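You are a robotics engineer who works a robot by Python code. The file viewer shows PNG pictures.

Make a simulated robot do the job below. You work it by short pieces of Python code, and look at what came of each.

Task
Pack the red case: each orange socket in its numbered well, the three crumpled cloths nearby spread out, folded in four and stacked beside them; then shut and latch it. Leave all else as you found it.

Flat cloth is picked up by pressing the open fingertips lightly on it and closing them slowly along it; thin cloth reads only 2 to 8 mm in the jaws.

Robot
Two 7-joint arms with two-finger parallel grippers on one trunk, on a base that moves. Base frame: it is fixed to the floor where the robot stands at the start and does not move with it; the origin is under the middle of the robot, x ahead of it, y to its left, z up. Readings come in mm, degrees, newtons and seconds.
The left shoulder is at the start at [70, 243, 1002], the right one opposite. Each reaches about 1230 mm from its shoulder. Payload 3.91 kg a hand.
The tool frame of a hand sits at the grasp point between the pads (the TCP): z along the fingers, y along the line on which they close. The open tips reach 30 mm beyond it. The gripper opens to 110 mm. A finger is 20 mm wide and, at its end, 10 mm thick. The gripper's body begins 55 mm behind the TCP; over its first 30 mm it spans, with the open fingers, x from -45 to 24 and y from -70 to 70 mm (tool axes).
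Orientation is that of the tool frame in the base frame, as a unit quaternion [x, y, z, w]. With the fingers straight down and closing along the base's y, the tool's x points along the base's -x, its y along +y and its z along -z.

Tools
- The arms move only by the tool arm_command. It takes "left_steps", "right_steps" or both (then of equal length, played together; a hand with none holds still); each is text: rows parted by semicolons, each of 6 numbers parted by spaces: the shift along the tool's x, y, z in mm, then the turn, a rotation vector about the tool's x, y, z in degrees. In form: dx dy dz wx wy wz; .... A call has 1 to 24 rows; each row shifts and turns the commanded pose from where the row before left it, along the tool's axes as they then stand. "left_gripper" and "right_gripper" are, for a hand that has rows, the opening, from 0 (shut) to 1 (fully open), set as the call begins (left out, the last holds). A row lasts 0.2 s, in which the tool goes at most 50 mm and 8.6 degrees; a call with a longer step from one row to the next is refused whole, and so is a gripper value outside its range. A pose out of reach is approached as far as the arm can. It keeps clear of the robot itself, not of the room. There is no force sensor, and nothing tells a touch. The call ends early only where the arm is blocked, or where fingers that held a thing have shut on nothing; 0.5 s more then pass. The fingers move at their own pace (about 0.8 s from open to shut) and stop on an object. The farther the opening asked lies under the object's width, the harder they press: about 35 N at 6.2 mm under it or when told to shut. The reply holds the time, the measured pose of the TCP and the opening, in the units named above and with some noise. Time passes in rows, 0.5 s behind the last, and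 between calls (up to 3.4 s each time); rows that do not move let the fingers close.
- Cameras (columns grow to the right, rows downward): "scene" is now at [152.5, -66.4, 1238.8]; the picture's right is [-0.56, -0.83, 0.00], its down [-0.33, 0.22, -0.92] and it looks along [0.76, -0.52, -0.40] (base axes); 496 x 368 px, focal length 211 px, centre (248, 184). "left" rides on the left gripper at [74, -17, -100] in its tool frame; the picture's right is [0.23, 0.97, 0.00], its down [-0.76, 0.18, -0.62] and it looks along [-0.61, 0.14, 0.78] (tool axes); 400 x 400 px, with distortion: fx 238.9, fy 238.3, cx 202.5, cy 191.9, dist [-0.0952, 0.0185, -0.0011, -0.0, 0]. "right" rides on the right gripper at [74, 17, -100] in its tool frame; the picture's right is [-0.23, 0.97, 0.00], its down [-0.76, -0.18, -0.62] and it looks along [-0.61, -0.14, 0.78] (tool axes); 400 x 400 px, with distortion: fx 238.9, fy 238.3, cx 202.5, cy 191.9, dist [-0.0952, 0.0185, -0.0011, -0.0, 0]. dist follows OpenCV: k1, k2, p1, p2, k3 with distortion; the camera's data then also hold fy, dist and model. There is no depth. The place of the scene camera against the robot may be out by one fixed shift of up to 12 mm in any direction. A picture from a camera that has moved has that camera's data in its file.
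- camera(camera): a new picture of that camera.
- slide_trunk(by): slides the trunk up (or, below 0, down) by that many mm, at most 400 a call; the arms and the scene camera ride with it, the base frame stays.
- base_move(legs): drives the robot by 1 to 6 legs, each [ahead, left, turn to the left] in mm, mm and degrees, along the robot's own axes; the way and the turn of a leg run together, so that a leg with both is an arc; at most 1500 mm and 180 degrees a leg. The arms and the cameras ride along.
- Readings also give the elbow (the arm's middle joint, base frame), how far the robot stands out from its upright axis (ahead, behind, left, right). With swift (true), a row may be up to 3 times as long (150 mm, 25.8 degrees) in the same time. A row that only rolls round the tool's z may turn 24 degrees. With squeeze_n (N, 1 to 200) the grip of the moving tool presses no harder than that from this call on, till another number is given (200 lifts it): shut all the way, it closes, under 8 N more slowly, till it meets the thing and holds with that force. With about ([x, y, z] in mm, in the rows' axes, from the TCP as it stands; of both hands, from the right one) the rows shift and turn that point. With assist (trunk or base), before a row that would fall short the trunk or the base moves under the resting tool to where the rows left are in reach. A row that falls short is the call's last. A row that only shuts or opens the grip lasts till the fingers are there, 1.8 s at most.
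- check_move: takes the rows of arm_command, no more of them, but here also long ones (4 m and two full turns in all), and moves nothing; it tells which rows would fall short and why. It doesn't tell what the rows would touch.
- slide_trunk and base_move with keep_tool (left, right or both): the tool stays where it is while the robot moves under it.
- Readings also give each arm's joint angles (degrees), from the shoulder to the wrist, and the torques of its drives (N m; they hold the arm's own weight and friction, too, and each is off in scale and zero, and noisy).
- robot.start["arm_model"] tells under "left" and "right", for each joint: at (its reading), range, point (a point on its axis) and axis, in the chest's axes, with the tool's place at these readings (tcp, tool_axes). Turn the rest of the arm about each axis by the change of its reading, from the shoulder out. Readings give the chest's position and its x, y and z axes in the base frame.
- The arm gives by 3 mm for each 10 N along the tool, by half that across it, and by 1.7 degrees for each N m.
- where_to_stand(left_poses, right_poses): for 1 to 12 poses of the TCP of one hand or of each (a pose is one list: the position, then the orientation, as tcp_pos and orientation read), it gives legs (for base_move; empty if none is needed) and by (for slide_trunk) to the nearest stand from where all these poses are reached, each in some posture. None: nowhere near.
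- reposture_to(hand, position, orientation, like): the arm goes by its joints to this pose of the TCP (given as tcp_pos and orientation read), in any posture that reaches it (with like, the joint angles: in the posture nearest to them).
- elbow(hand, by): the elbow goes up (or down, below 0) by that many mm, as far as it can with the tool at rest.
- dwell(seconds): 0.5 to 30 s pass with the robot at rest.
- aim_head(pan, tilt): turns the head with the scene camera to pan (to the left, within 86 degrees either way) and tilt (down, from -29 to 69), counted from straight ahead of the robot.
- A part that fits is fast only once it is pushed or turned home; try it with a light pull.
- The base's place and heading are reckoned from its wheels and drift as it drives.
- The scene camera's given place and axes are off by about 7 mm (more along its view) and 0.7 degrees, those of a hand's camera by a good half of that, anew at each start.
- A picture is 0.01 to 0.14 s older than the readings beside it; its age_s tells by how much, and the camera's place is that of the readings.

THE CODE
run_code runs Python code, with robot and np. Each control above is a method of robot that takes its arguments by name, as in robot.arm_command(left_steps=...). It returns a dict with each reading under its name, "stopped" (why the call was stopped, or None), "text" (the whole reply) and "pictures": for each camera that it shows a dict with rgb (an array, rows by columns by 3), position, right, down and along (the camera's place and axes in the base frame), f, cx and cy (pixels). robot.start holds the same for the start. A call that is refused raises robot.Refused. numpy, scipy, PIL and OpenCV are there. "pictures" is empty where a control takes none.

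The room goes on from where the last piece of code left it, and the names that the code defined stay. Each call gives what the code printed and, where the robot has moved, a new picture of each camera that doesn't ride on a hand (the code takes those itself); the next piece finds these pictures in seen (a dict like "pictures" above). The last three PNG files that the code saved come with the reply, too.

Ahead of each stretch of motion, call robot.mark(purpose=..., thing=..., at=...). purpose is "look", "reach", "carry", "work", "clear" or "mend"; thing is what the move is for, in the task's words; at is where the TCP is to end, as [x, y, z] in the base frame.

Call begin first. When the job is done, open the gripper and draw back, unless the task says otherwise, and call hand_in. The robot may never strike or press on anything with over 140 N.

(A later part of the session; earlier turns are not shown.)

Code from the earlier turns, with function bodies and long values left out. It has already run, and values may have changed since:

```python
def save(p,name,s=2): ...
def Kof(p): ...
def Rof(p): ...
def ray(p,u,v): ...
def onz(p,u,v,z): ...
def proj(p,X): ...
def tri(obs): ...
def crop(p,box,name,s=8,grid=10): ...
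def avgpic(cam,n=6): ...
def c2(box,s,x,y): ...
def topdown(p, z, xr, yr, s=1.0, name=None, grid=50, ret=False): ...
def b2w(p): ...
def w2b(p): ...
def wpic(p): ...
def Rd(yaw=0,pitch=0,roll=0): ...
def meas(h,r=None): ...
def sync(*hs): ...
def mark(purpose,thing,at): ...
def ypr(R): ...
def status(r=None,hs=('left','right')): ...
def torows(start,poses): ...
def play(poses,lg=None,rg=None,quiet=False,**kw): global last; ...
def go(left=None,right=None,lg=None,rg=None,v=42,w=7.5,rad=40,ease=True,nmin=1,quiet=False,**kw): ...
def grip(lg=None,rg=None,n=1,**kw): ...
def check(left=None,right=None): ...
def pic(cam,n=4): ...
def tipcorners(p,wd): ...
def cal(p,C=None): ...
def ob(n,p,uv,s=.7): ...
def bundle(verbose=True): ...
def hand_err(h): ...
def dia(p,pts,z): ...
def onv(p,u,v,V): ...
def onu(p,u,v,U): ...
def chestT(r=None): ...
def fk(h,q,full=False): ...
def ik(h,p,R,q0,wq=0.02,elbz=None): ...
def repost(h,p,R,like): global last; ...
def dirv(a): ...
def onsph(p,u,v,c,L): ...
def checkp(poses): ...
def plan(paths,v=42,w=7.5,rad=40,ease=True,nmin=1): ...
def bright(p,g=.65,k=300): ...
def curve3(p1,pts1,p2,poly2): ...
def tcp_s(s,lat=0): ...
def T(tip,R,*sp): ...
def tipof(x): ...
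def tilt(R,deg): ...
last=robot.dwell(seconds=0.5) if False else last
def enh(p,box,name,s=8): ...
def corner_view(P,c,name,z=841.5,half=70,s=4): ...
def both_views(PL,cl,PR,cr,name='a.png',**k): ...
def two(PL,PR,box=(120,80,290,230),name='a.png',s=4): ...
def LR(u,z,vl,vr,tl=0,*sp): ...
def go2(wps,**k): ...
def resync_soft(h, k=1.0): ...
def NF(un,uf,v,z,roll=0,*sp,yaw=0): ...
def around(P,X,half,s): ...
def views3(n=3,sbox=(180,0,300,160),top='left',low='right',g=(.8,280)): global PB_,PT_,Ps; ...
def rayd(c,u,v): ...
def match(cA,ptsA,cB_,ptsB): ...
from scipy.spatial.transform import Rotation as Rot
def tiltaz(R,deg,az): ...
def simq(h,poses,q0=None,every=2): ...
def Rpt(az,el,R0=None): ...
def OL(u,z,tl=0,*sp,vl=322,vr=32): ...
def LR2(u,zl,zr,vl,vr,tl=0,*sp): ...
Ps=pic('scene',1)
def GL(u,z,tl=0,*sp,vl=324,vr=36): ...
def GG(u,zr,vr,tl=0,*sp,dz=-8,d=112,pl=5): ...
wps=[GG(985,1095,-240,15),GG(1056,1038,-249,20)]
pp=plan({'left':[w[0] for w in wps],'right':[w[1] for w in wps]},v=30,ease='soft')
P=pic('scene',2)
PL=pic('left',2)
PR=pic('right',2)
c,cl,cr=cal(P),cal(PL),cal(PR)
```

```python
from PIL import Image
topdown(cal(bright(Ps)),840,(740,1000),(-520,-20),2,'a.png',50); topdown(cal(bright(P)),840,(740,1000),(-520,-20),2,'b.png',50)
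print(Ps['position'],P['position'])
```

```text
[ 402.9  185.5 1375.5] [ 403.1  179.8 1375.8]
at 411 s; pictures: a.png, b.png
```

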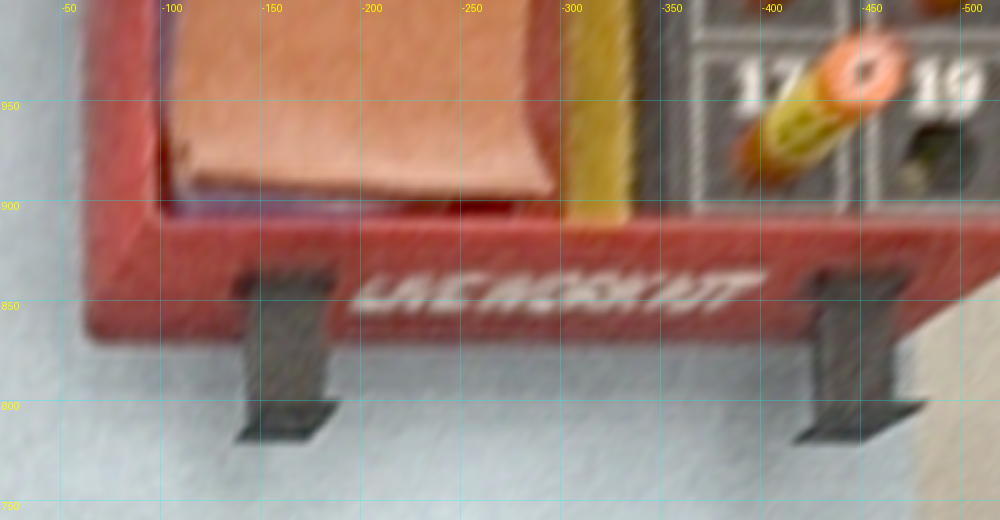

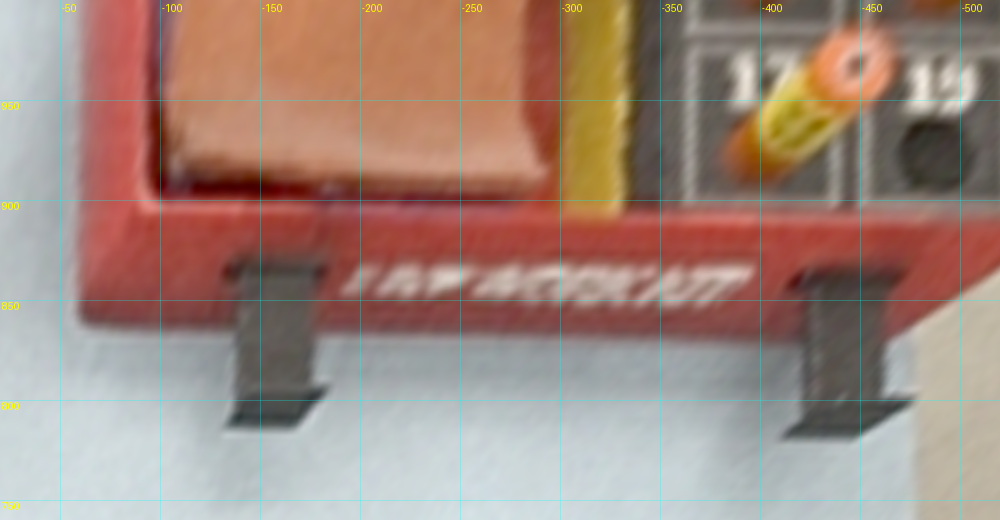

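```python
def G2(u,zl,zr,tl=20,*sp,vr=-248): return GG(u,zr,vr,tl,*sp,dz=zl-zr)
wps=[G2(1065,1001,1014,20,12),G2(1024,992,1011,20,15),G2(984,962,979,20,22),G2(896,880,886,20,24)]
pp=plan({'left':[w[0] for w in wps],'right':[w[1] for w in wps]},rad=8); checkp(pp)
mark('carry','folded green cloth',wps[-1][1][0])
play(pp)
P=pic('scene',2); crop(bright(P),(300,100,420,200),'a.png',7)
PL=pic('left',2);PR=pic('right',2); two(PL,PR,(0,0,400,300),'b.png',2)
```

```text
every row is in reach
rows 14 t 414.1
left p [ 884.9 -132.6  908.1] ypr [-91.7   4.9  20. ] err [-0.8  0.8  0. ] w 4.0 elb [ 831.5  339.2 1315. ] q [106.0, -6.4, -114.4, 98.1, 79.9, -61.7, 17.6]
right p [ 884.1 -248.   917.1] ypr [ 89.9   0.  -19.7] err [-1.7  0.   2.9] w 4.7 elb [ 456.8 -579.  1213. ] q [111.3, 78.7, -123.3, 126.9, 69.1, -65.0, -36.6]
at 414 s; pictures: scene, a.png, b.png
```

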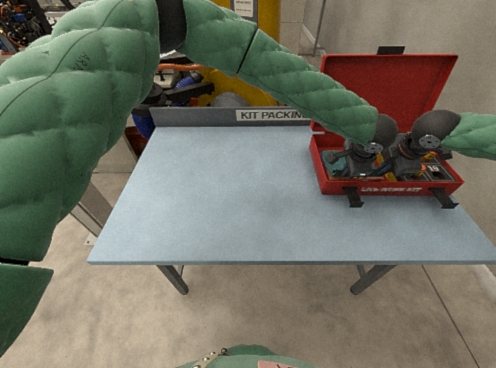

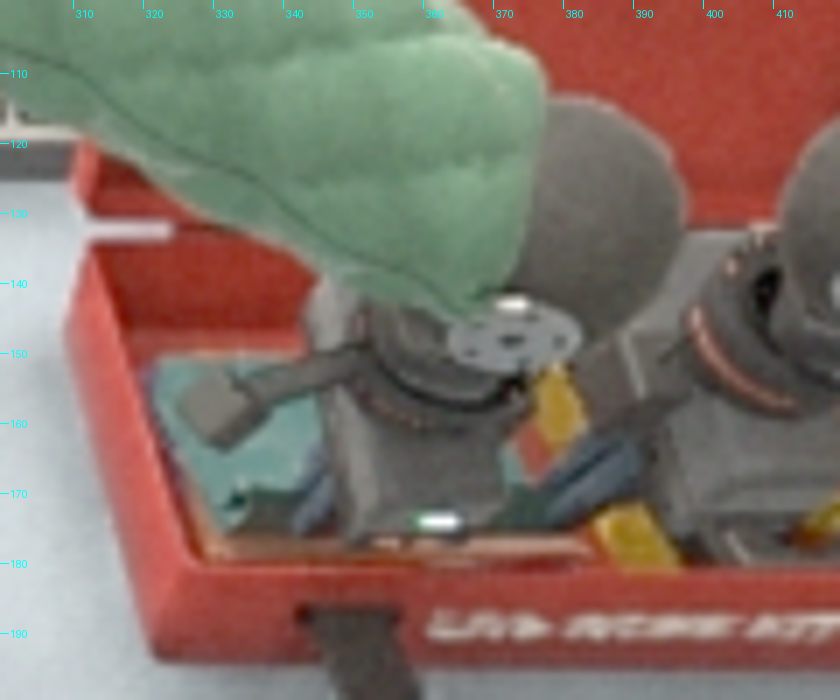

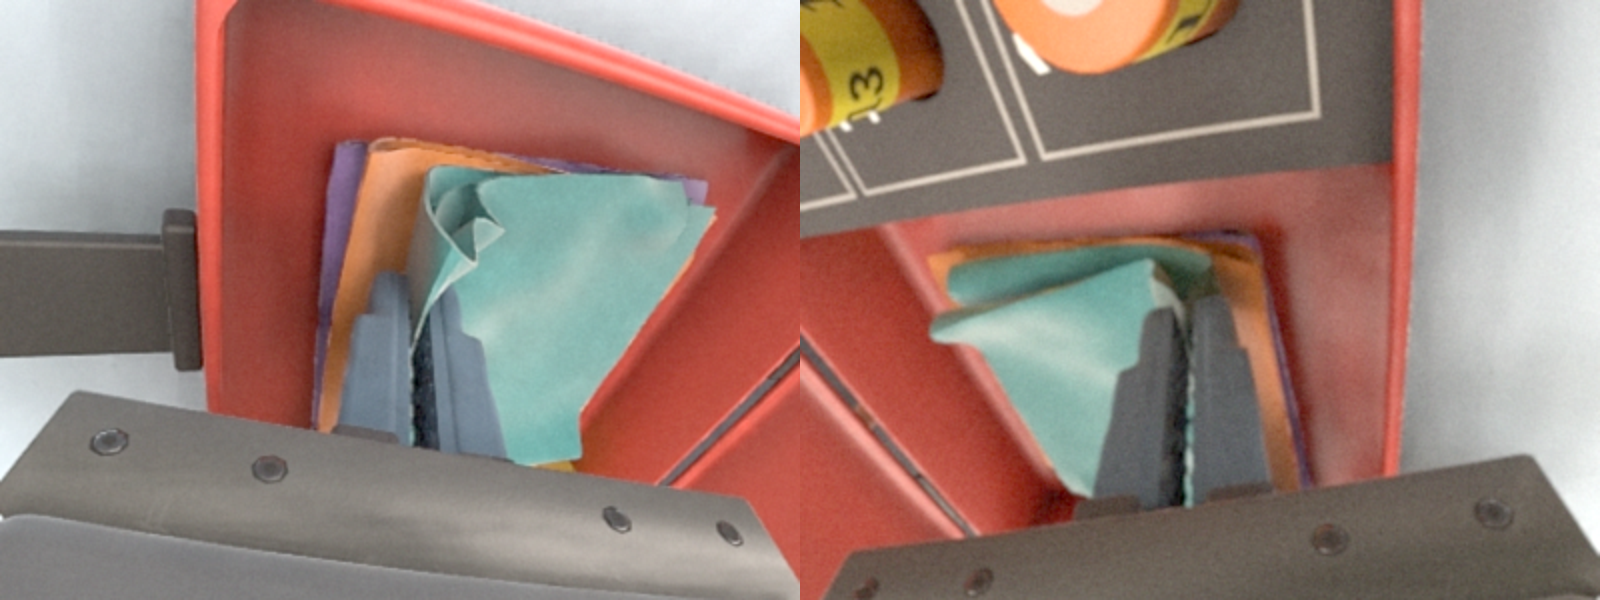

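```python
mark('clear','folded green cloth',G2(905,1000,1000,0)[1][0])
grip(lg=20,rg=20,squeeze_n=200)
wps=[G2(874,887,892,12,8),G2(868,935,938,6,22),G2(905,1000,1000,0)]
go2(wps,rad=10)
P=pic('scene',2); crop(bright(P),(300,110,420,200),'a.png',8)
PL=pic('left',2);PR=pic('right',2); crop(bright(PL),(120,10,380,220),'b.png',4); crop(bright(PR),(30,40,290,250),'c.png',4)
```

```text
rows 1 t 414.7
left p [ 884.9 -132.7  907.3] ypr [-91.7   4.8  19.9] err [-0.9  0.7 -0.8] w 20.1 elb [ 831.4  338.2 1314. ] q [106.0, -6.5, -114.4, 98.1, 80.0, -61.8, 17.6]
right p [ 884.1 -248.3  917.3] ypr [ 89.9   0.1 -19.7] err [-1.6 -0.3  3.1] w 19.8 elb [ 456.8 -579.  1213. ] q [111.3, 78.7, -123.2, 126.9, 69.3, -65.0, -36.6]
rows 8 t 417.4
left p [ 905.5 -132.9 1030.1] ypr [-90.    5.   -0.1] err [0.5 0.4 0.2] w 20.1 elb [ 835.3  378.  1320. ] q [105.6, -2.0, -102.0, 89.1, 106.0, -72.9, -2.8]
right p [ 904.5 -248.4 1032.3] ypr [89.9 -0.   0. ] err [-0.5 -0.4  2.3] w 19.8 elb [ 506.8 -557.9 1264.9] q [119.4, 71.7, -118.6, 117.2, 97.2, -85.4, -46.4]
at 417 s; pictures: scene, a.png, b.png, c.png
```

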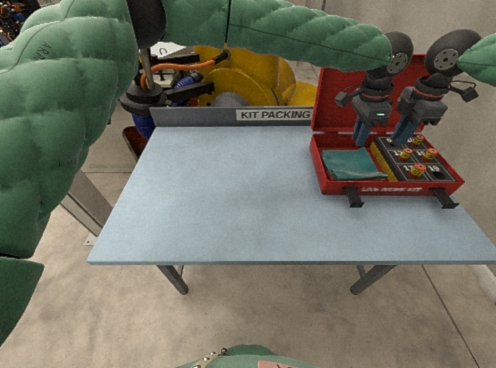

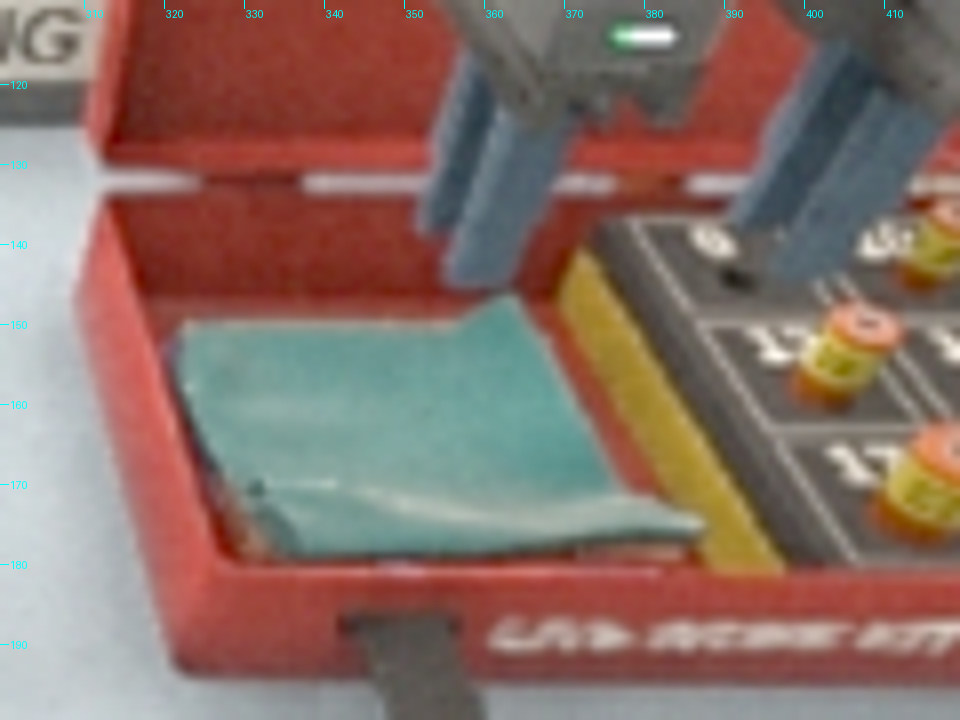

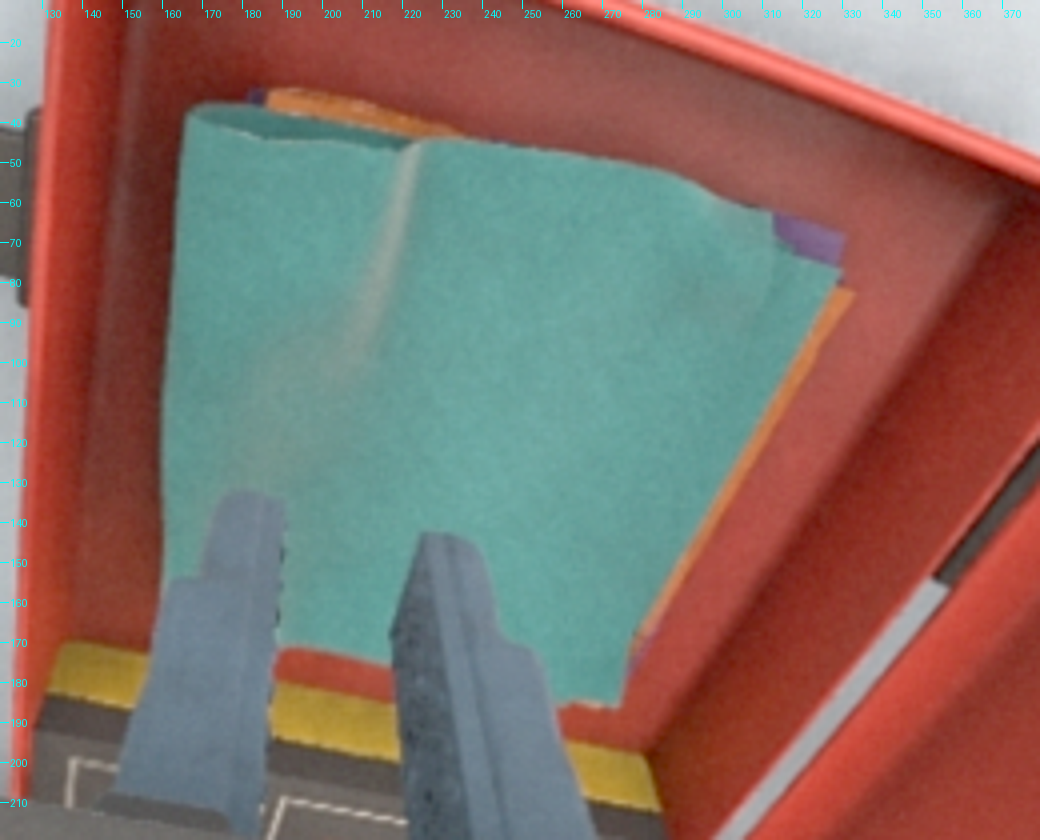

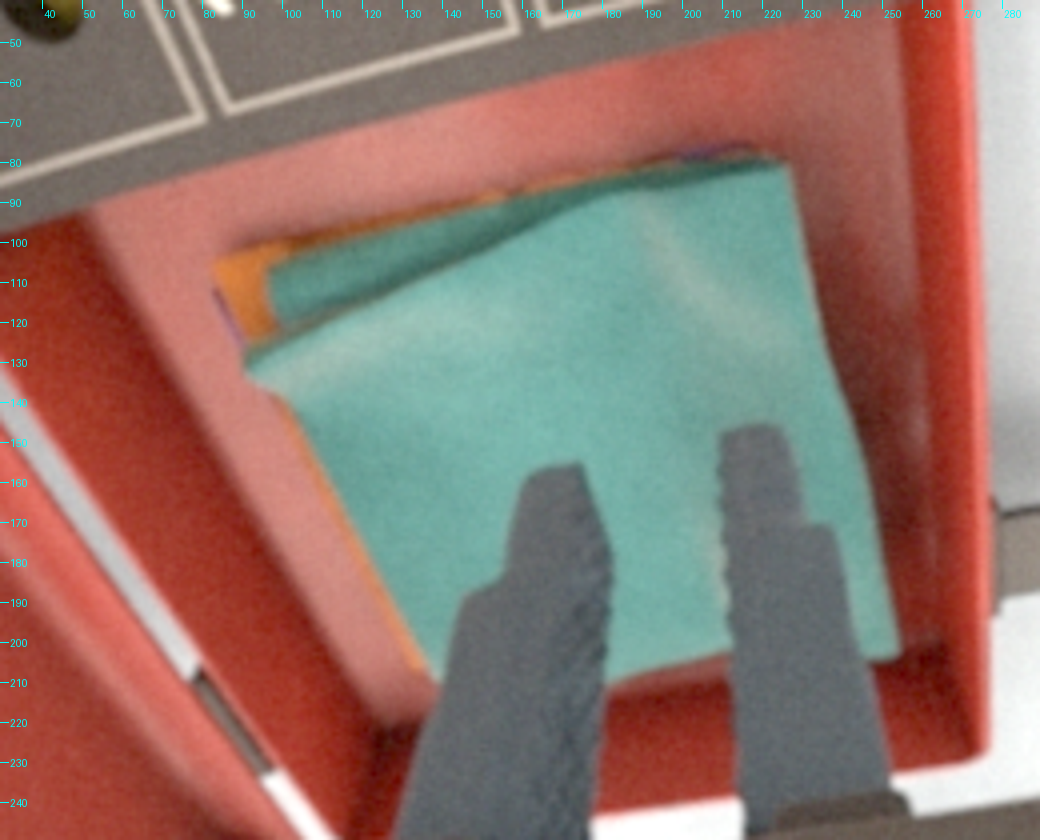

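```python
c,cl,cr=cal(P),cal(PL),cal(PR)
print('near L',tri([(cl,166,39),(cr,254,203)]),'near R',tri([(c,387,175),(cr,226,81)]))
print('far R',tri([(c,363,147),(cr,91,131),(cl,274,186)]),'lower far R',onz(cr,96,107,866))
print('top far L',tri([(c,322,154),(cl,313,63)]),'2nd',onz(cl,329,77,858))
crop(bright(Ps),(300,35,480,145),'a.png',6)
cS=cal(Ps)
for q in [(378,55),(407,55),(381,47),(408,47),(325,56),(459,56)]: print(q,[np.round(onu(cS,*q,u)) for u in (1135,1165)])
for tl in (0,20,30,45):
    for u,z in ((1150,1165),(815,925)):
        p,R=T((u,-262,z),tilt(Rd(0),tl))[:2]; q,e1,e2,el=ik('right',p,R,[110,60,-115,110,100,-70,40]); print(tl,u,np.round(q),e1,np.round(el))
```

```text
near L (array([ 861.7, -102.5,  892.7]), [0.3, 0.3]) near R (array([ 872.9, -262.3,  890.5]), [1.0, 1.0])
far R (array([1026.9, -244.9,  883.5]), [1.1, 0.3, 1.3]) lower far R [1017.  -263.8  866. ]
top far L (array([1006.6,  -93.1,  866.7]), [0.4, 0.4]) 2nd [1034.6 -103.   858. ]
(378, 55) [array([1135., -218., 1155.]), array([1165., -234., 1146.])]
(407, 55) [array([1135., -307., 1155.]), array([1165., -327., 1146.])]
(381, 47) [array([1135., -217., 1176.]), array([1165., -233., 1168.])]
(408, 47) [array([1135., -298., 1176.]), array([1165., -318., 1168.])]
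(325, 56) [array([1135.,  -55., 1152.]), array([1165.,  -65., 1143.])]
(459, 56) [array([1135., -469., 1151.]), array([1165., -496., 1142.])]
0 1150 [ 117.   47. -112.   74.  108.  -93.   24.] 0.0 [ 680. -430. 1346.]
0 815 [ 112.   81. -118.  127.   89.  -83.   45.] 0.0 [ 440. -588. 1207.]
20 1150 [ 119.   55. -112.   87.   96.  -76.   31.] 0.0 [ 626. -480. 1333.]
20 815 [ 109.   89. -116.  135.   70.  -72.   50.] 0.0 [ 373. -599. 1179.]
30 1150 [ 119.   59. -112.   93.   88.  -68.   36.] 0.0 [ 602. -501. 1320.]
30 815 [ 108.   92. -117.  139.   59.  -65.   54.] 0.0 [ 340. -601. 1167.]
45 1150 [ 117.   64. -110.  101.   73.  -57.   45.] 0.0 [ 571. -527. 1293.]
45 815 [ 108.   97. -122.  142.   38.  -56.   62.] 0.0 [ 297. -600. 1150.]
at 417 s; pictures: a.png
```

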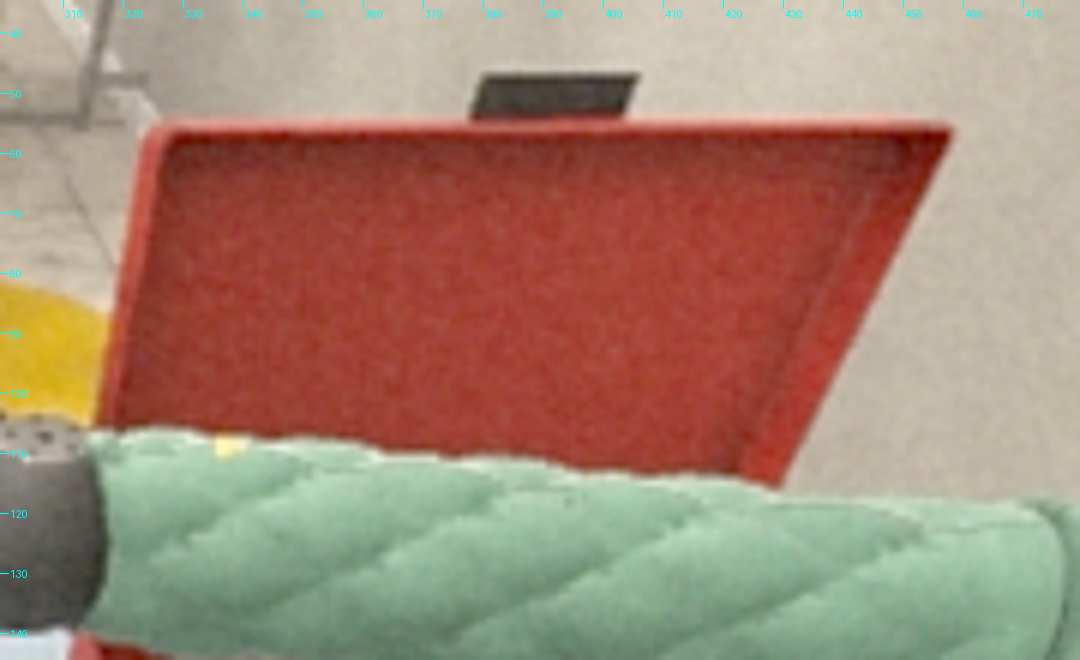

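```python
Lp=[T((860,-20,1020),Rd(-90,15)),T((820,10,985),Rd(-90,25)),T((800,10,945),Rd(-90,32))]
Rp=[T((915,-252,1070),Rd(75)),T((990,-258,1175),tilt(Rd(30),8)),T((1105,-260,1215),tilt(Rd(0),12))]
pp=plan({'left':Lp,'right':Rp}); print(len(pp['left'])); checkp(pp)
mark('reach','tab of the lid',Rp[-1][0])
play(pp,lg=60,rg=110)
P=pic('scene',2); crop(bright(P),(300,20,480,220),'a.png',5)
PL=pic('left',3);PR=pic('right',3); crop(bright(PL),(0,0,400,260),'b.png',3,20); crop(bright(PR),(0,0,400,260),'c.png',3,20)
```

```text
15
every row is in reach
rows 15 t 421.6
left p [800.4  26.3 970.5] ypr [-89.8  31.7  -0.2] err [0.4 0.4 0.1] w 60.1 elb [ 818.5  618.9 1243. ] q [97.7, 23.8, -103.0, 122.9, 84.5, -46.4, 10.6]
right p [1098.9 -261.1 1245.6] ypr [-0.4 11.8  0. ] err [ 0.1 -1.1  1.3] w 110.0 elb [ 602.2 -478.  1371. ] q [126.6, 55.0, -114.9, 88.4, 103.5, -86.0, 30.7]
at 422 s; pictures: scene, a.png, b.png, c.png
```

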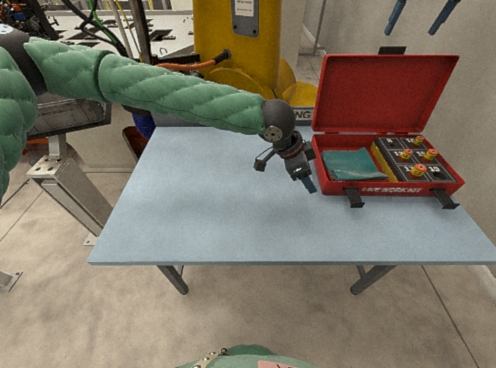

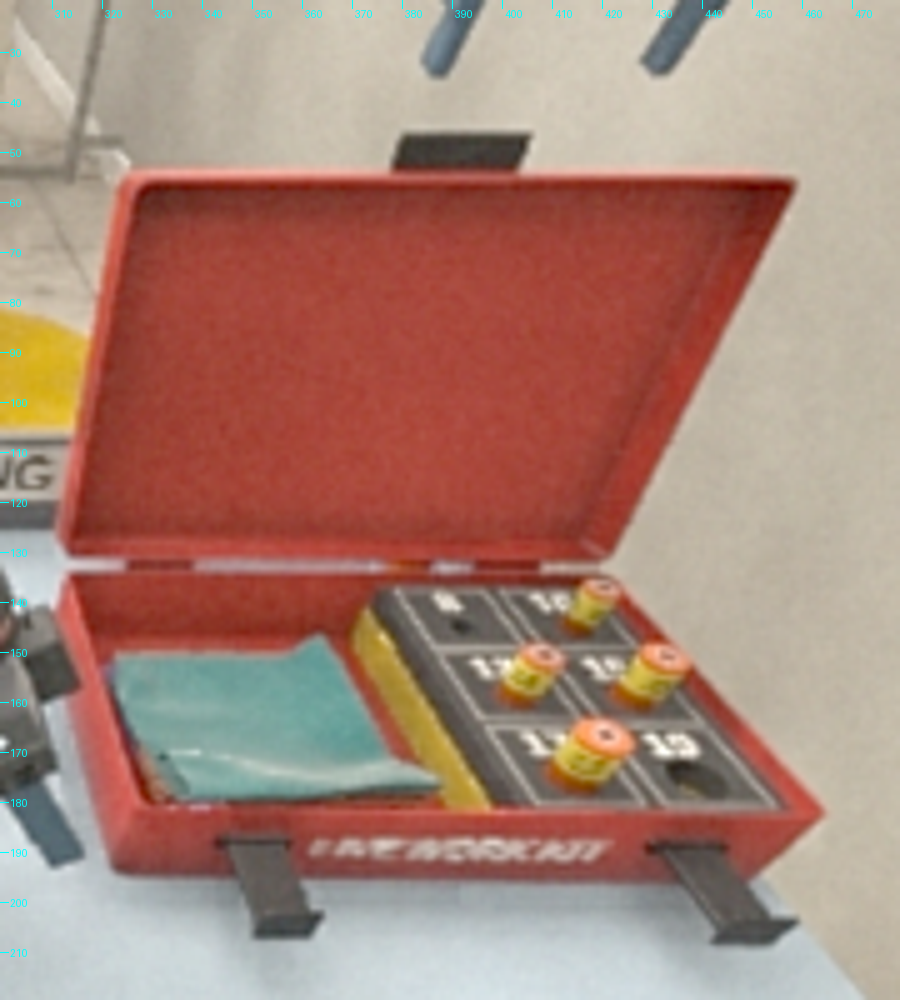

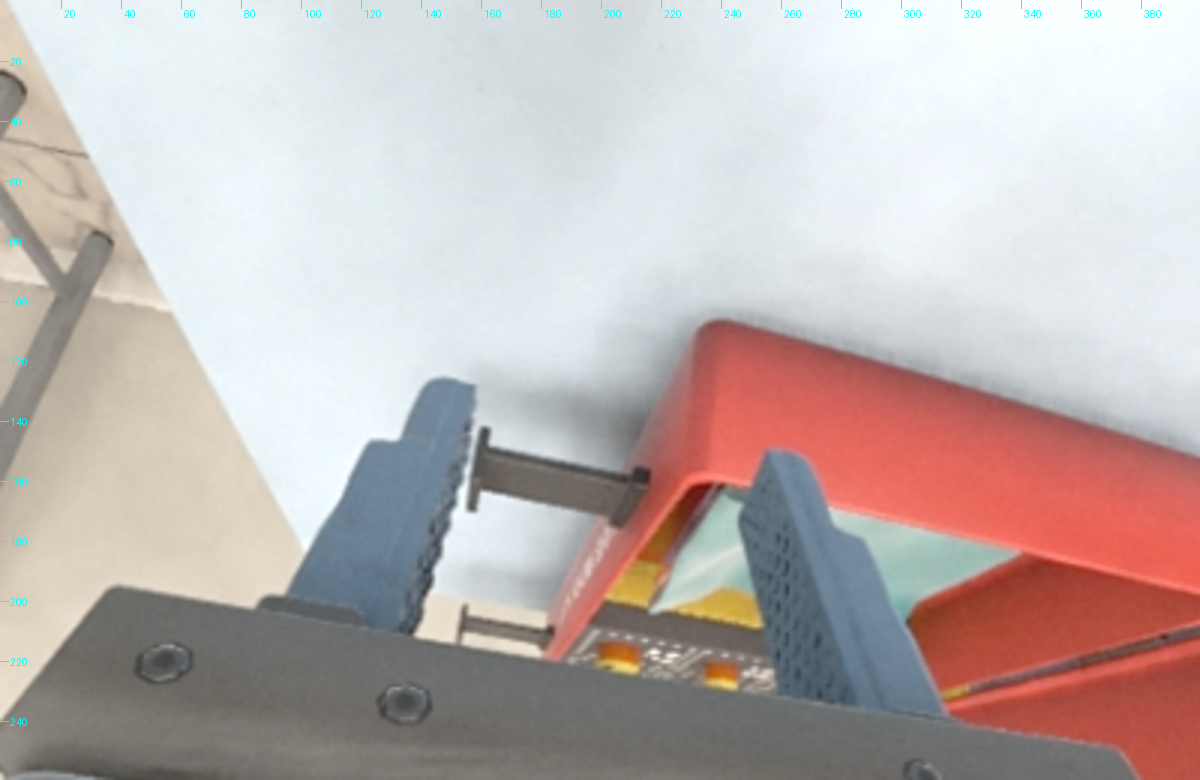

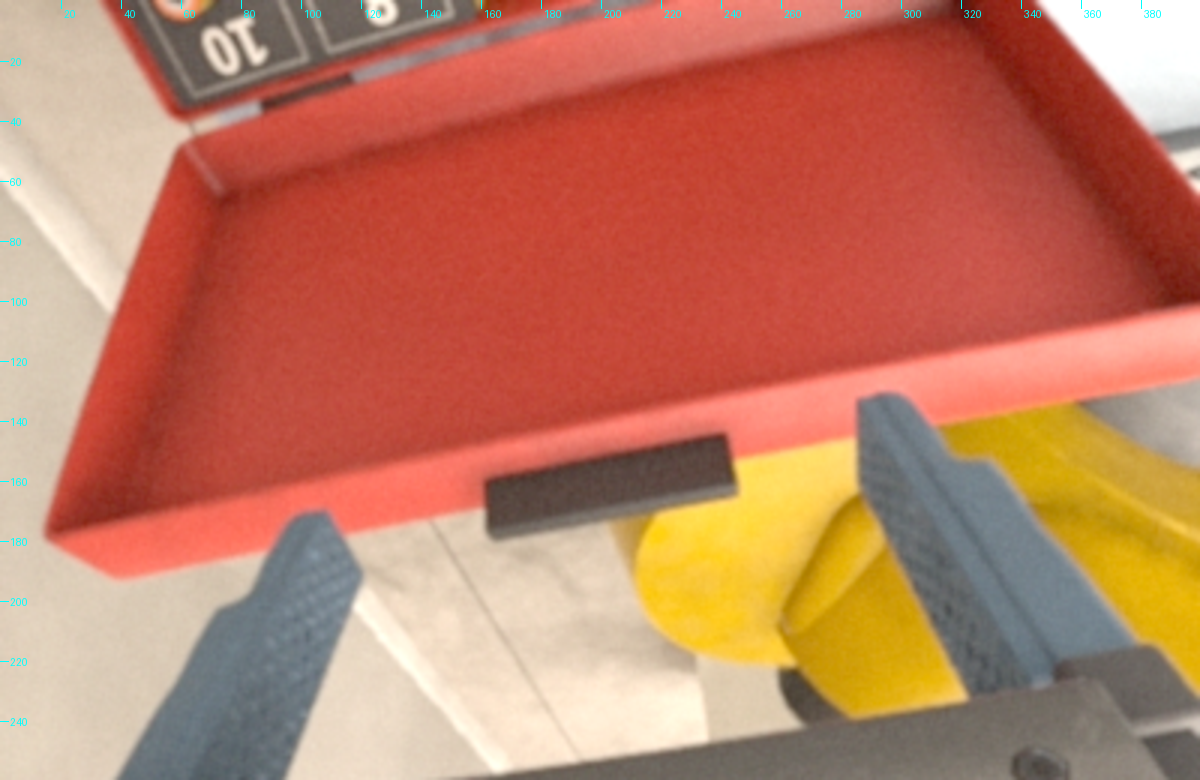

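```python
P=pic('scene',4); c,cl,cr=cal(P),cal(PL),cal(PR)
crop(bright(PR),(140,125,270,200),'a.png',8); crop(bright(PL),(140,125,240,225),'b.png',10); crop(bright(P),(335,180,465,215),'c.png',10)
print('tab top left',tri([(c,379.5,46.5),(cr,245,162)]),'top right',tri([(c,405.5,46.5),(cr,163,176.5)]))
print('lid top right rim',tri([(c,458.5,55.5),(cr,15,178)]))
print('lid bottom right rim',tri([(c,422,131),(cr,59,48)]),'case rear right rim',tri([(c,421,135),(cr,58,39)]))
```

```text
tab top left (array([1158.2, -226.7, 1170.7]), [0.0, 0.0]) top right (array([1153.8, -303.2, 1171.9]), [1.0, 1.0])
lid top right rim (array([1132.1, -464.6, 1151.7]), [1.7, 1.7])
lid bottom right rim (array([1083.6, -469.3,  913.9]), [2.6, 2.6]) case rear right rim (array([1074. , -467.9,  902.7]), [1.9, 1.9])
at 422 s; pictures: a.png, b.png, c.png
```

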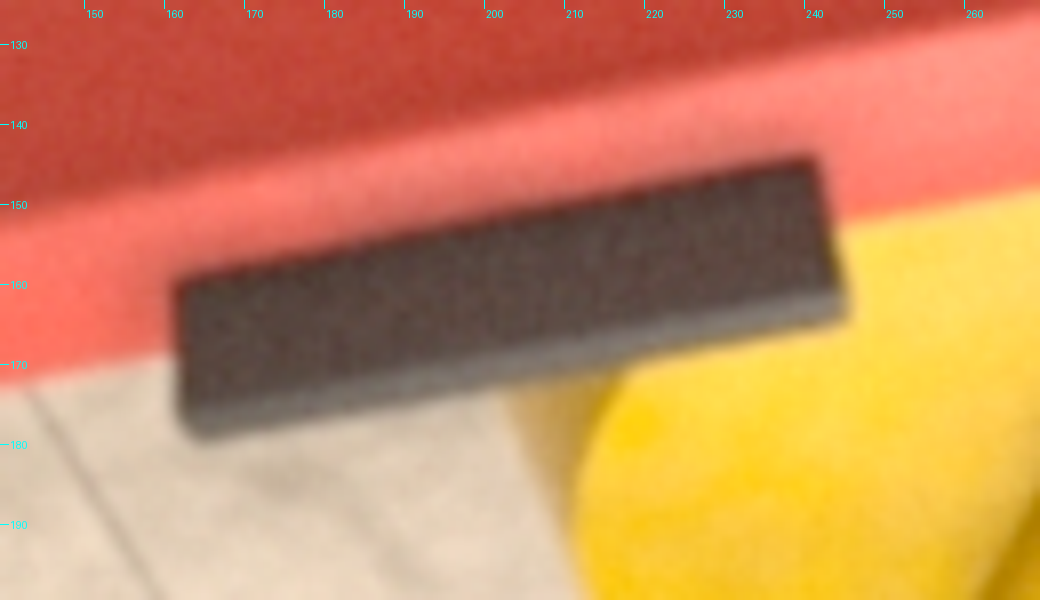

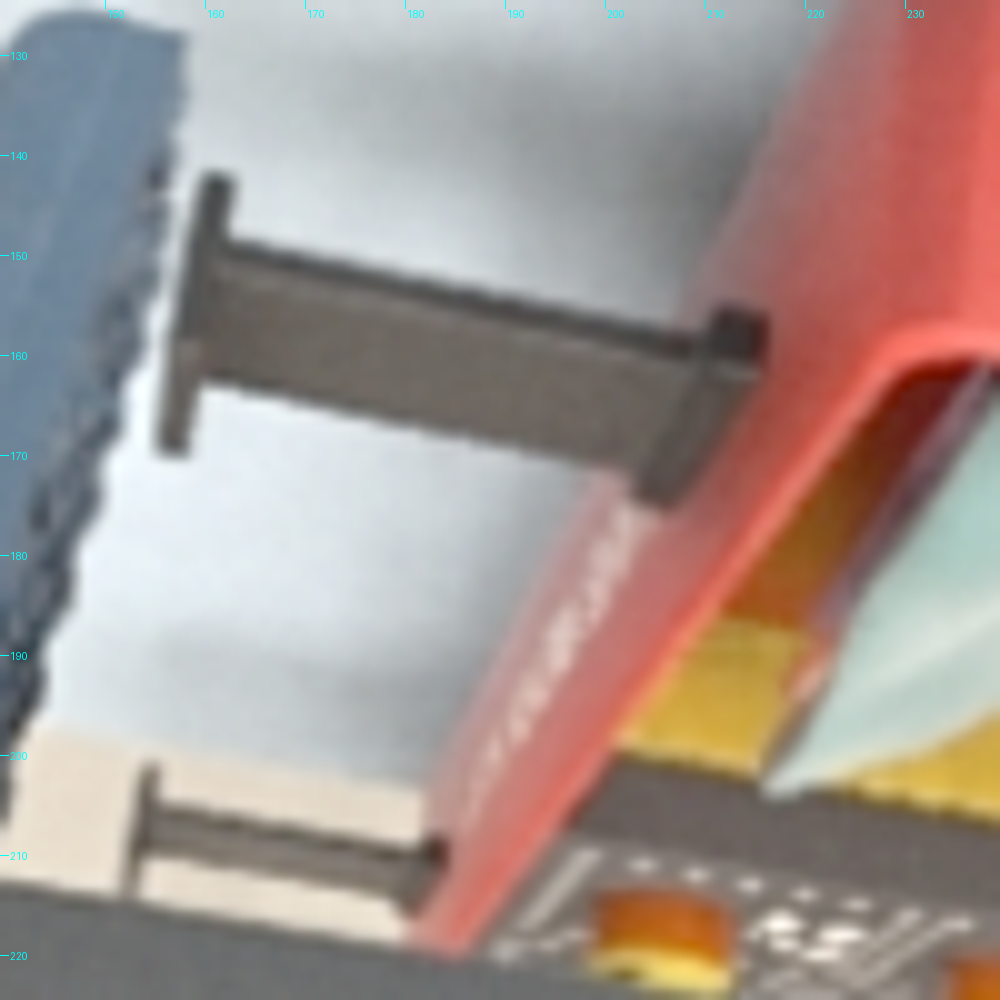

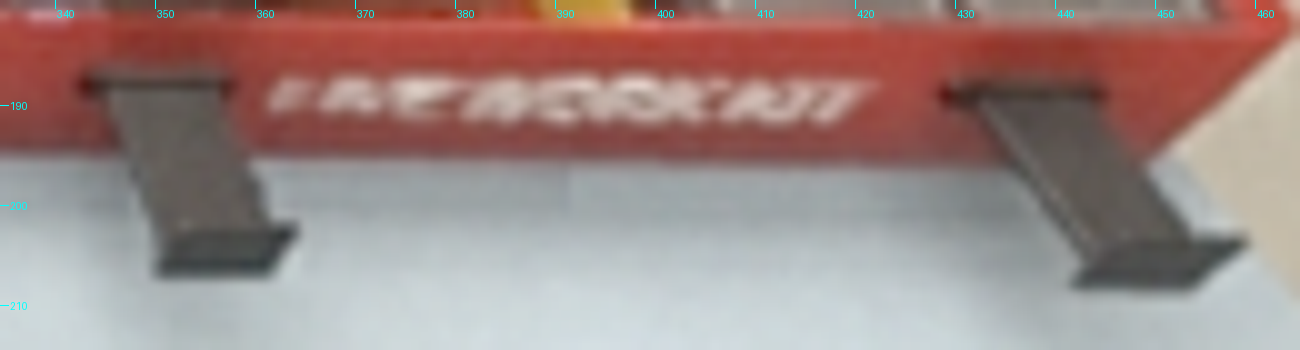

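```python
print('L plate bottom-left',tri([(c,350,207),(cl,160,142)]),'top-right',tri([(c,364.5,202),(cl,155.7,170)]))
print('L hinge left',tri([(c,342.5,188),(cl,211,158)]),'right',tri([(c,358,187),(cl,203,174)]))
print('R plate bottom-left',tri([(c,441.3,208.3),(cl,154,200.5)]),'top-right',[np.round(onu(c,459.5,203.3,u),1) for u in (758,762)])
print('R hinge left',tri([(c,428.5,189),(cl,181.5,209.5)]),'right',onu(c,445,188.5,826))
for q in [(162.5,148.5),(162,151),(210,158),(210,161),(160,142),(163,142),(211,155),(216,156),(215,162),(210,161)]:
    print(q,np.round(onv(cl,*q,-114 if q[0]<210.5 else -109),1))
print('rim front-left',tri([(c,326,180.5),(cl,229,158.5)]))
# tab base
for z in (1146,1148): print('tab base',np.round(onz(cr,241.5,143.5,z),1),np.round(onz(cr,161,159.5,z),1))
print('tab top back',np.round(onz(cr,245.5,164.5,1170),1),np.round(onz(cr,164,179.5,1170),1),'front',np.round(onz(cr,245,160.5,1171),1),np.round(onz(cr,161.5,176,1171),1))
print('wall rim edge',np.round(onz(cr,200,137,1151),1),'wall back edge',np.round(onz(cr,255,151,1145),1),np.round(onz(cr,150,171,1145),1))
print('hinge',np.round(onz(cr,87,35,906),1),np.round(onz(cr,117,27,906),1))
```

```text
L plate bottom-left (array([ 762.6, -112.7,  875.4]), [0.6, 0.6]) top-right (array([ 762.6, -144.8,  898.5]), [0.3, 0.3])
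L hinge left (array([ 824.9, -105.7,  886.8]), [0.3, 0.3]) right (array([ 825.3, -151.7,  889.1]), [0.8, 0.8])
R plate bottom-left (array([ 757.1, -372. ,  874.3]), [0.2, 0.2]) top-right [array([ 758. , -407.8,  897.1]), array([ 762. , -414.4,  891.8])]
R hinge left (array([ 819.5, -363.6,  886.1]), [0.5, 0.5]) right [ 826.  -420.7  881.4]
(162.5, 148.5) [ 767.4 -114.   883.1]
(162, 151) [ 767.4 -114.   886.5]
(210, 158) [ 825.2 -114.   882.8]
(210, 161) [ 825.7 -114.   886.8]
(160, 142) [ 762.9 -114.   875.2]
(163, 142) [ 766.4 -114.   874.4]
(211, 155) [ 825.1 -109.   881.3]
(216, 156) [ 831.3 -109.   881.2]
(215, 162) [ 831.  -109.   889.4]
(210, 161) [ 825.7 -114.   886.8]
rim front-left (array([832. , -50.2, 913.3]), [0.5, 0.5])
tab base [1157.5 -225.8 1146. ] [1156.4 -306.7 1146. ]
tab base [1155.8 -225.9 1148. ] [1154.6 -305.9 1148. ]
tab top back [1162.1 -226.5 1170. ] [1160.7 -303.8 1170. ] front [1156.  -226.5 1171. ] [1154.5 -303.9 1171. ]
wall rim edge [1135.7 -261.8 1151. ] wall back edge [1171.6 -213.4 1145. ] [1169.6 -324.  1145. ]
hinge [1082.4 -417.4  906. ] [1085.1 -367.6  906. ]
at 422 s; pictures: none, as the robot has not moved
```

```python
print('wall',np.round(onz(c,455,205,0)),np.round(onz(c,496,275,0)))
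CY=-1.2; H=np.array([1083.5,904.]); piv0=np.array([1160.5,1159.8])-H; PH0=101.5
def lidpose(ph,*sp,extra=0):
    a=np.radians(PH0-ph); r=np.array([piv0[0]*np.cos(a)-piv0[1]*np.sin(a),piv0[0]*np.sin(a)+piv0[1]*np.cos(a)])+H
    f=(PH0-ph)/PH0; tl=-8+48*f; ov=9-3*min(1,f*1.5)-extra
    R=Rot.from_euler('z',CY,degrees=True)*tilt(Rd(0),tl)
    p=np.array([r[0],-265.5+(r[0]-1160.5)*np.tan(np.radians(CY)),r[1]])
    return T(p+R.apply([0,0,ov]),R,*sp)
for ph in (101.5,60,30,0): print(ph,np.round(tipof(lidpose(ph)),1))
app=[lidpose(PH0,extra=34),lidpose(PH0,12)]
arc=[lidpose(ph) for ph in np.linspace(PH0,0,13)[1:]]
pp=plan({'right':app+arc},v=45); print(len(pp['right'])); checkp(pp); simq('right',pp['right'],last['right_joint angles'],3)
```

```text
wall [ 1409. -1469.     0.] [  866. -1370.     0.]
101.5 [1159.2 -265.5 1150.9]
60 [ 973.1 -261.6 1139.6]
30 [ 868.  -259.4 1052.8]
0 [ 821.3 -258.4  923.9]
18
every row is in reach
0 [ 124.   52. -115.   83.  106.  -88.   28.] 0.0 0.0 [ 630. -461. 1370.]
3 [ 117.   42. -116.   64.  114. -100.   20.] 0.0 0.0 [ 708. -392. 1362.]
6 [ 119.   49. -116.   77.  111.  -95.   25.] 0.0 0.0 [ 666. -438. 1356.]
9 [ 126.   65. -116.  104.  101.  -87.   38.] 0.0 0.0 [ 546. -529. 1324.]
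12 [ 127.   80. -117.  125.   85.  -80.   47.] 0.0 0.0 [ 438. -582. 1247.]
15 [ 121.   92. -123.  139.   61.  -68.   54.] 0.0 0.0 [ 346. -598. 1171.]
17 [ 117.   95. -129.  141.   45.  -60.   60.] 0.0 0.0 [ 320. -598. 1153.]
at 422 s; pictures: scene
```

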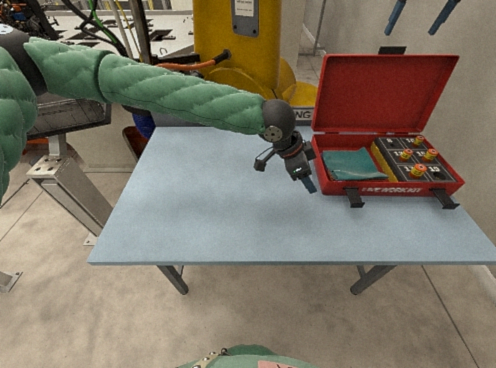

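```python
mark('reach','tab of the lid',lidpose(PH0)[0])
go(right=[lidpose(PH0,extra=36),lidpose(PH0,9,extra=0.5)],v=30,rad=15,rg=104)
PR=pic('right',2); crop(bright(PR),(40,60,360,260),'a.png',4)
P=pic('scene',2); crop(bright(P),(360,20,430,70),'b.png',12)
```

```text
rows 8 t 424.2
right p [1163.1 -267.  1182.3] ypr [-1.2 -8.   0.1] err [-0.4 -1.5  1.2] w 103.8 elb [ 694.9 -404.7 1356. ] q [117.3, 43.9, -116.1, 67.9, 112.8, -98.4, 21.7]
at 424 s; pictures: scene, a.png, b.png
```

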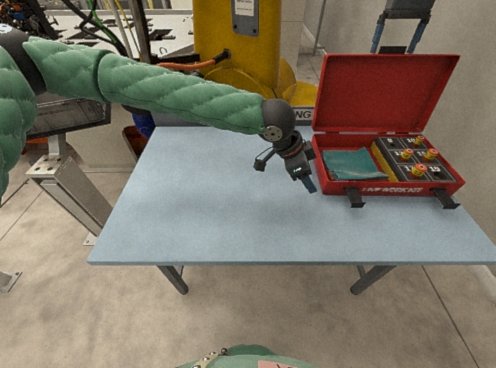

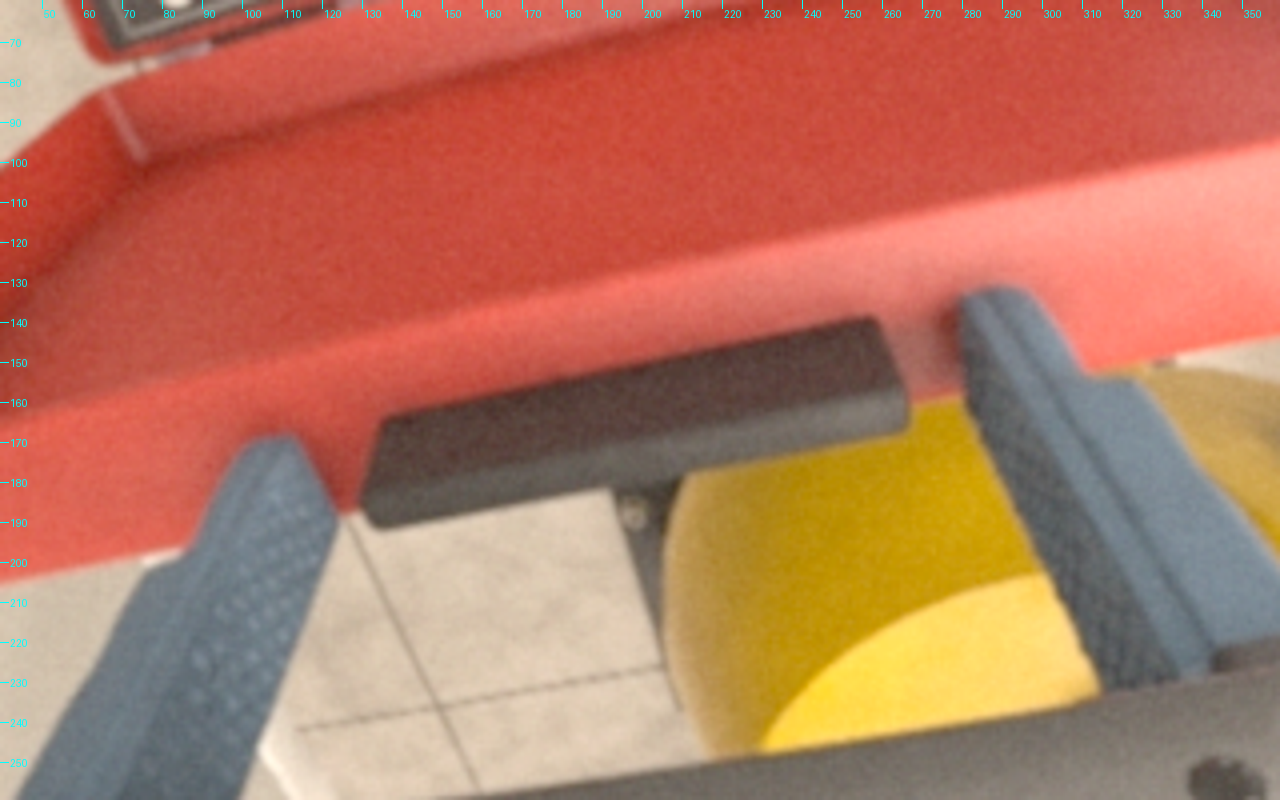

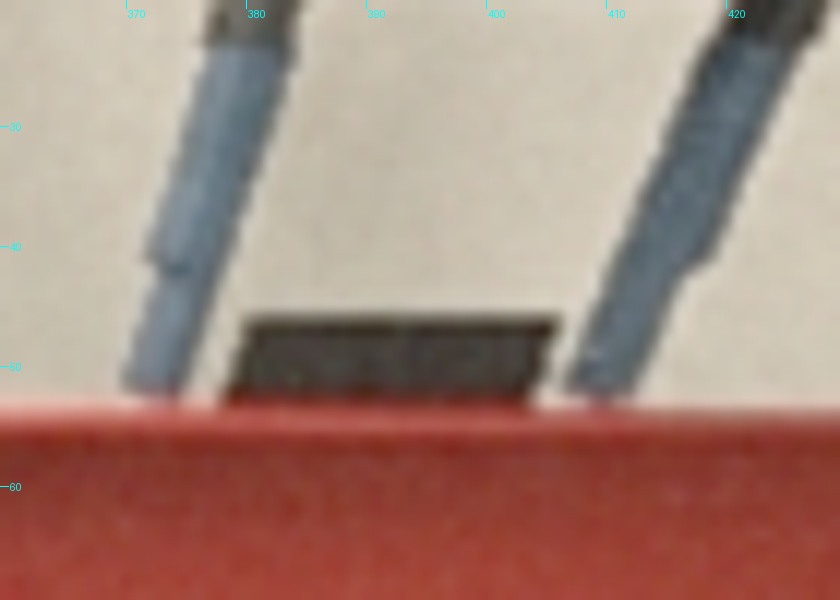

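```python
mark('work','lid of the red case',lidpose(0)[0])
grip(rg=0,squeeze_n=24)
assert 72<last['right_gripper_width']<84
go(right=[lidpose(ph) for ph in np.linspace(PH0,14,12)[1:]],v=28,rad=15)
PR=pic('right',2); crop(bright(PR),(0,0,400,260),'a.png',3,20)
PL=pic('left',2); crop(bright(PL),(100,80,400,260),'b.png',4,20)
```

```text
rows 1 t 425.9
right p [1162.8 -266.4 1182.2] ypr [-1.4 -8.3  0.2] err [-0.7 -0.8  1.1] w 80.0 elb [ 695.9 -404.8 1354.9] q [117.2, 43.9, -115.9, 67.9, 112.9, -98.6, 21.8]
rows 17 t 429.9
right p [ 817.7 -258.3 1014.8] ypr [-1.3 33.5  0.2] err [-0.4  0.   2.7] w 80.0 elb [ 341.7 -598.1 1173. ] q [118.9, 92.2, -118.9, 139.4, 62.4, -69.3, 53.9]
at 430 s; pictures: scene, a.png, b.png
```

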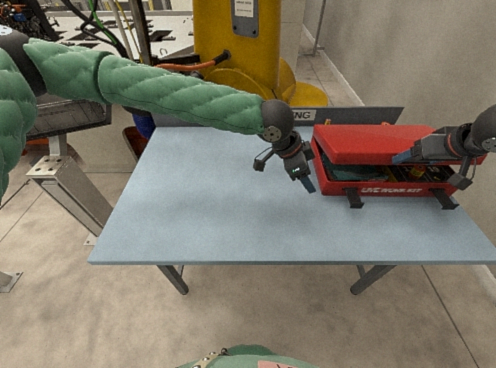

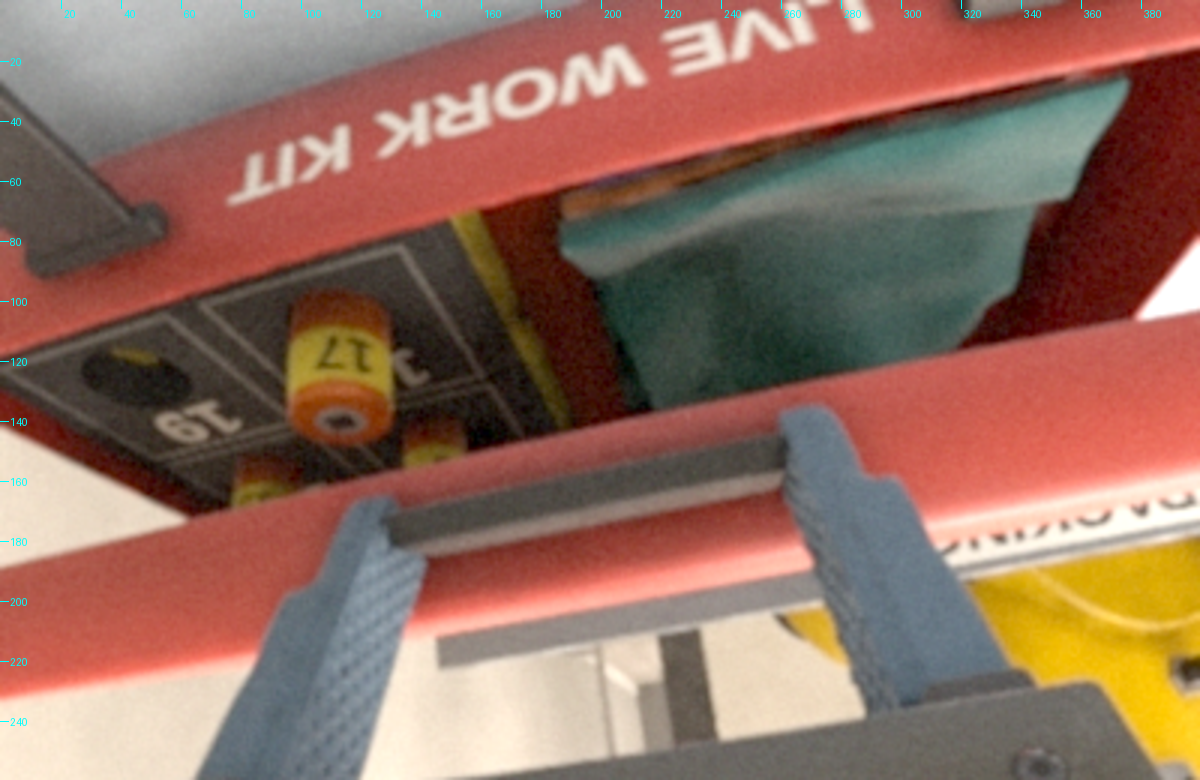

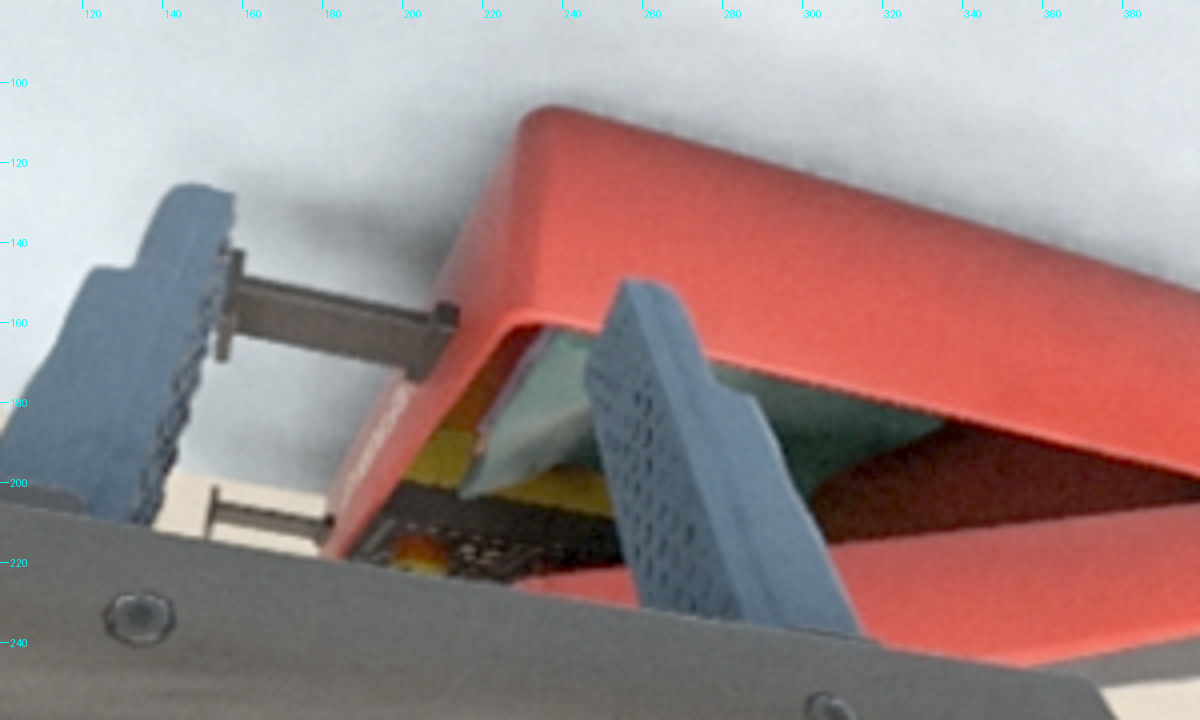

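```python
go(right=[lidpose(7),lidpose(3,12),lidpose(-0.4,7)],v=20,rad=5)
PR=pic('right',2); crop(bright(PR),(0,0,400,260),'a.png',3,20)
PL=pic('left',3); crop(bright(PL),(100,80,400,260),'b.png',4,20)
P=pic('scene',3); crop(bright(P),(300,110,490,220),'c.png',6)
```

```text
rows 7 t 431.8
right p [ 801.2 -257.7  947.3] ypr [-1.3 40.4  0.1] err [-0.7  0.3  2.4] w 80.0 elb [ 313.5 -597.7 1157. ] q [111.3, 95.1, -123.6, 141.9, 43.8, -60.0, 61.1]
at 432 s; pictures: scene, a.png, b.png, c.png
```

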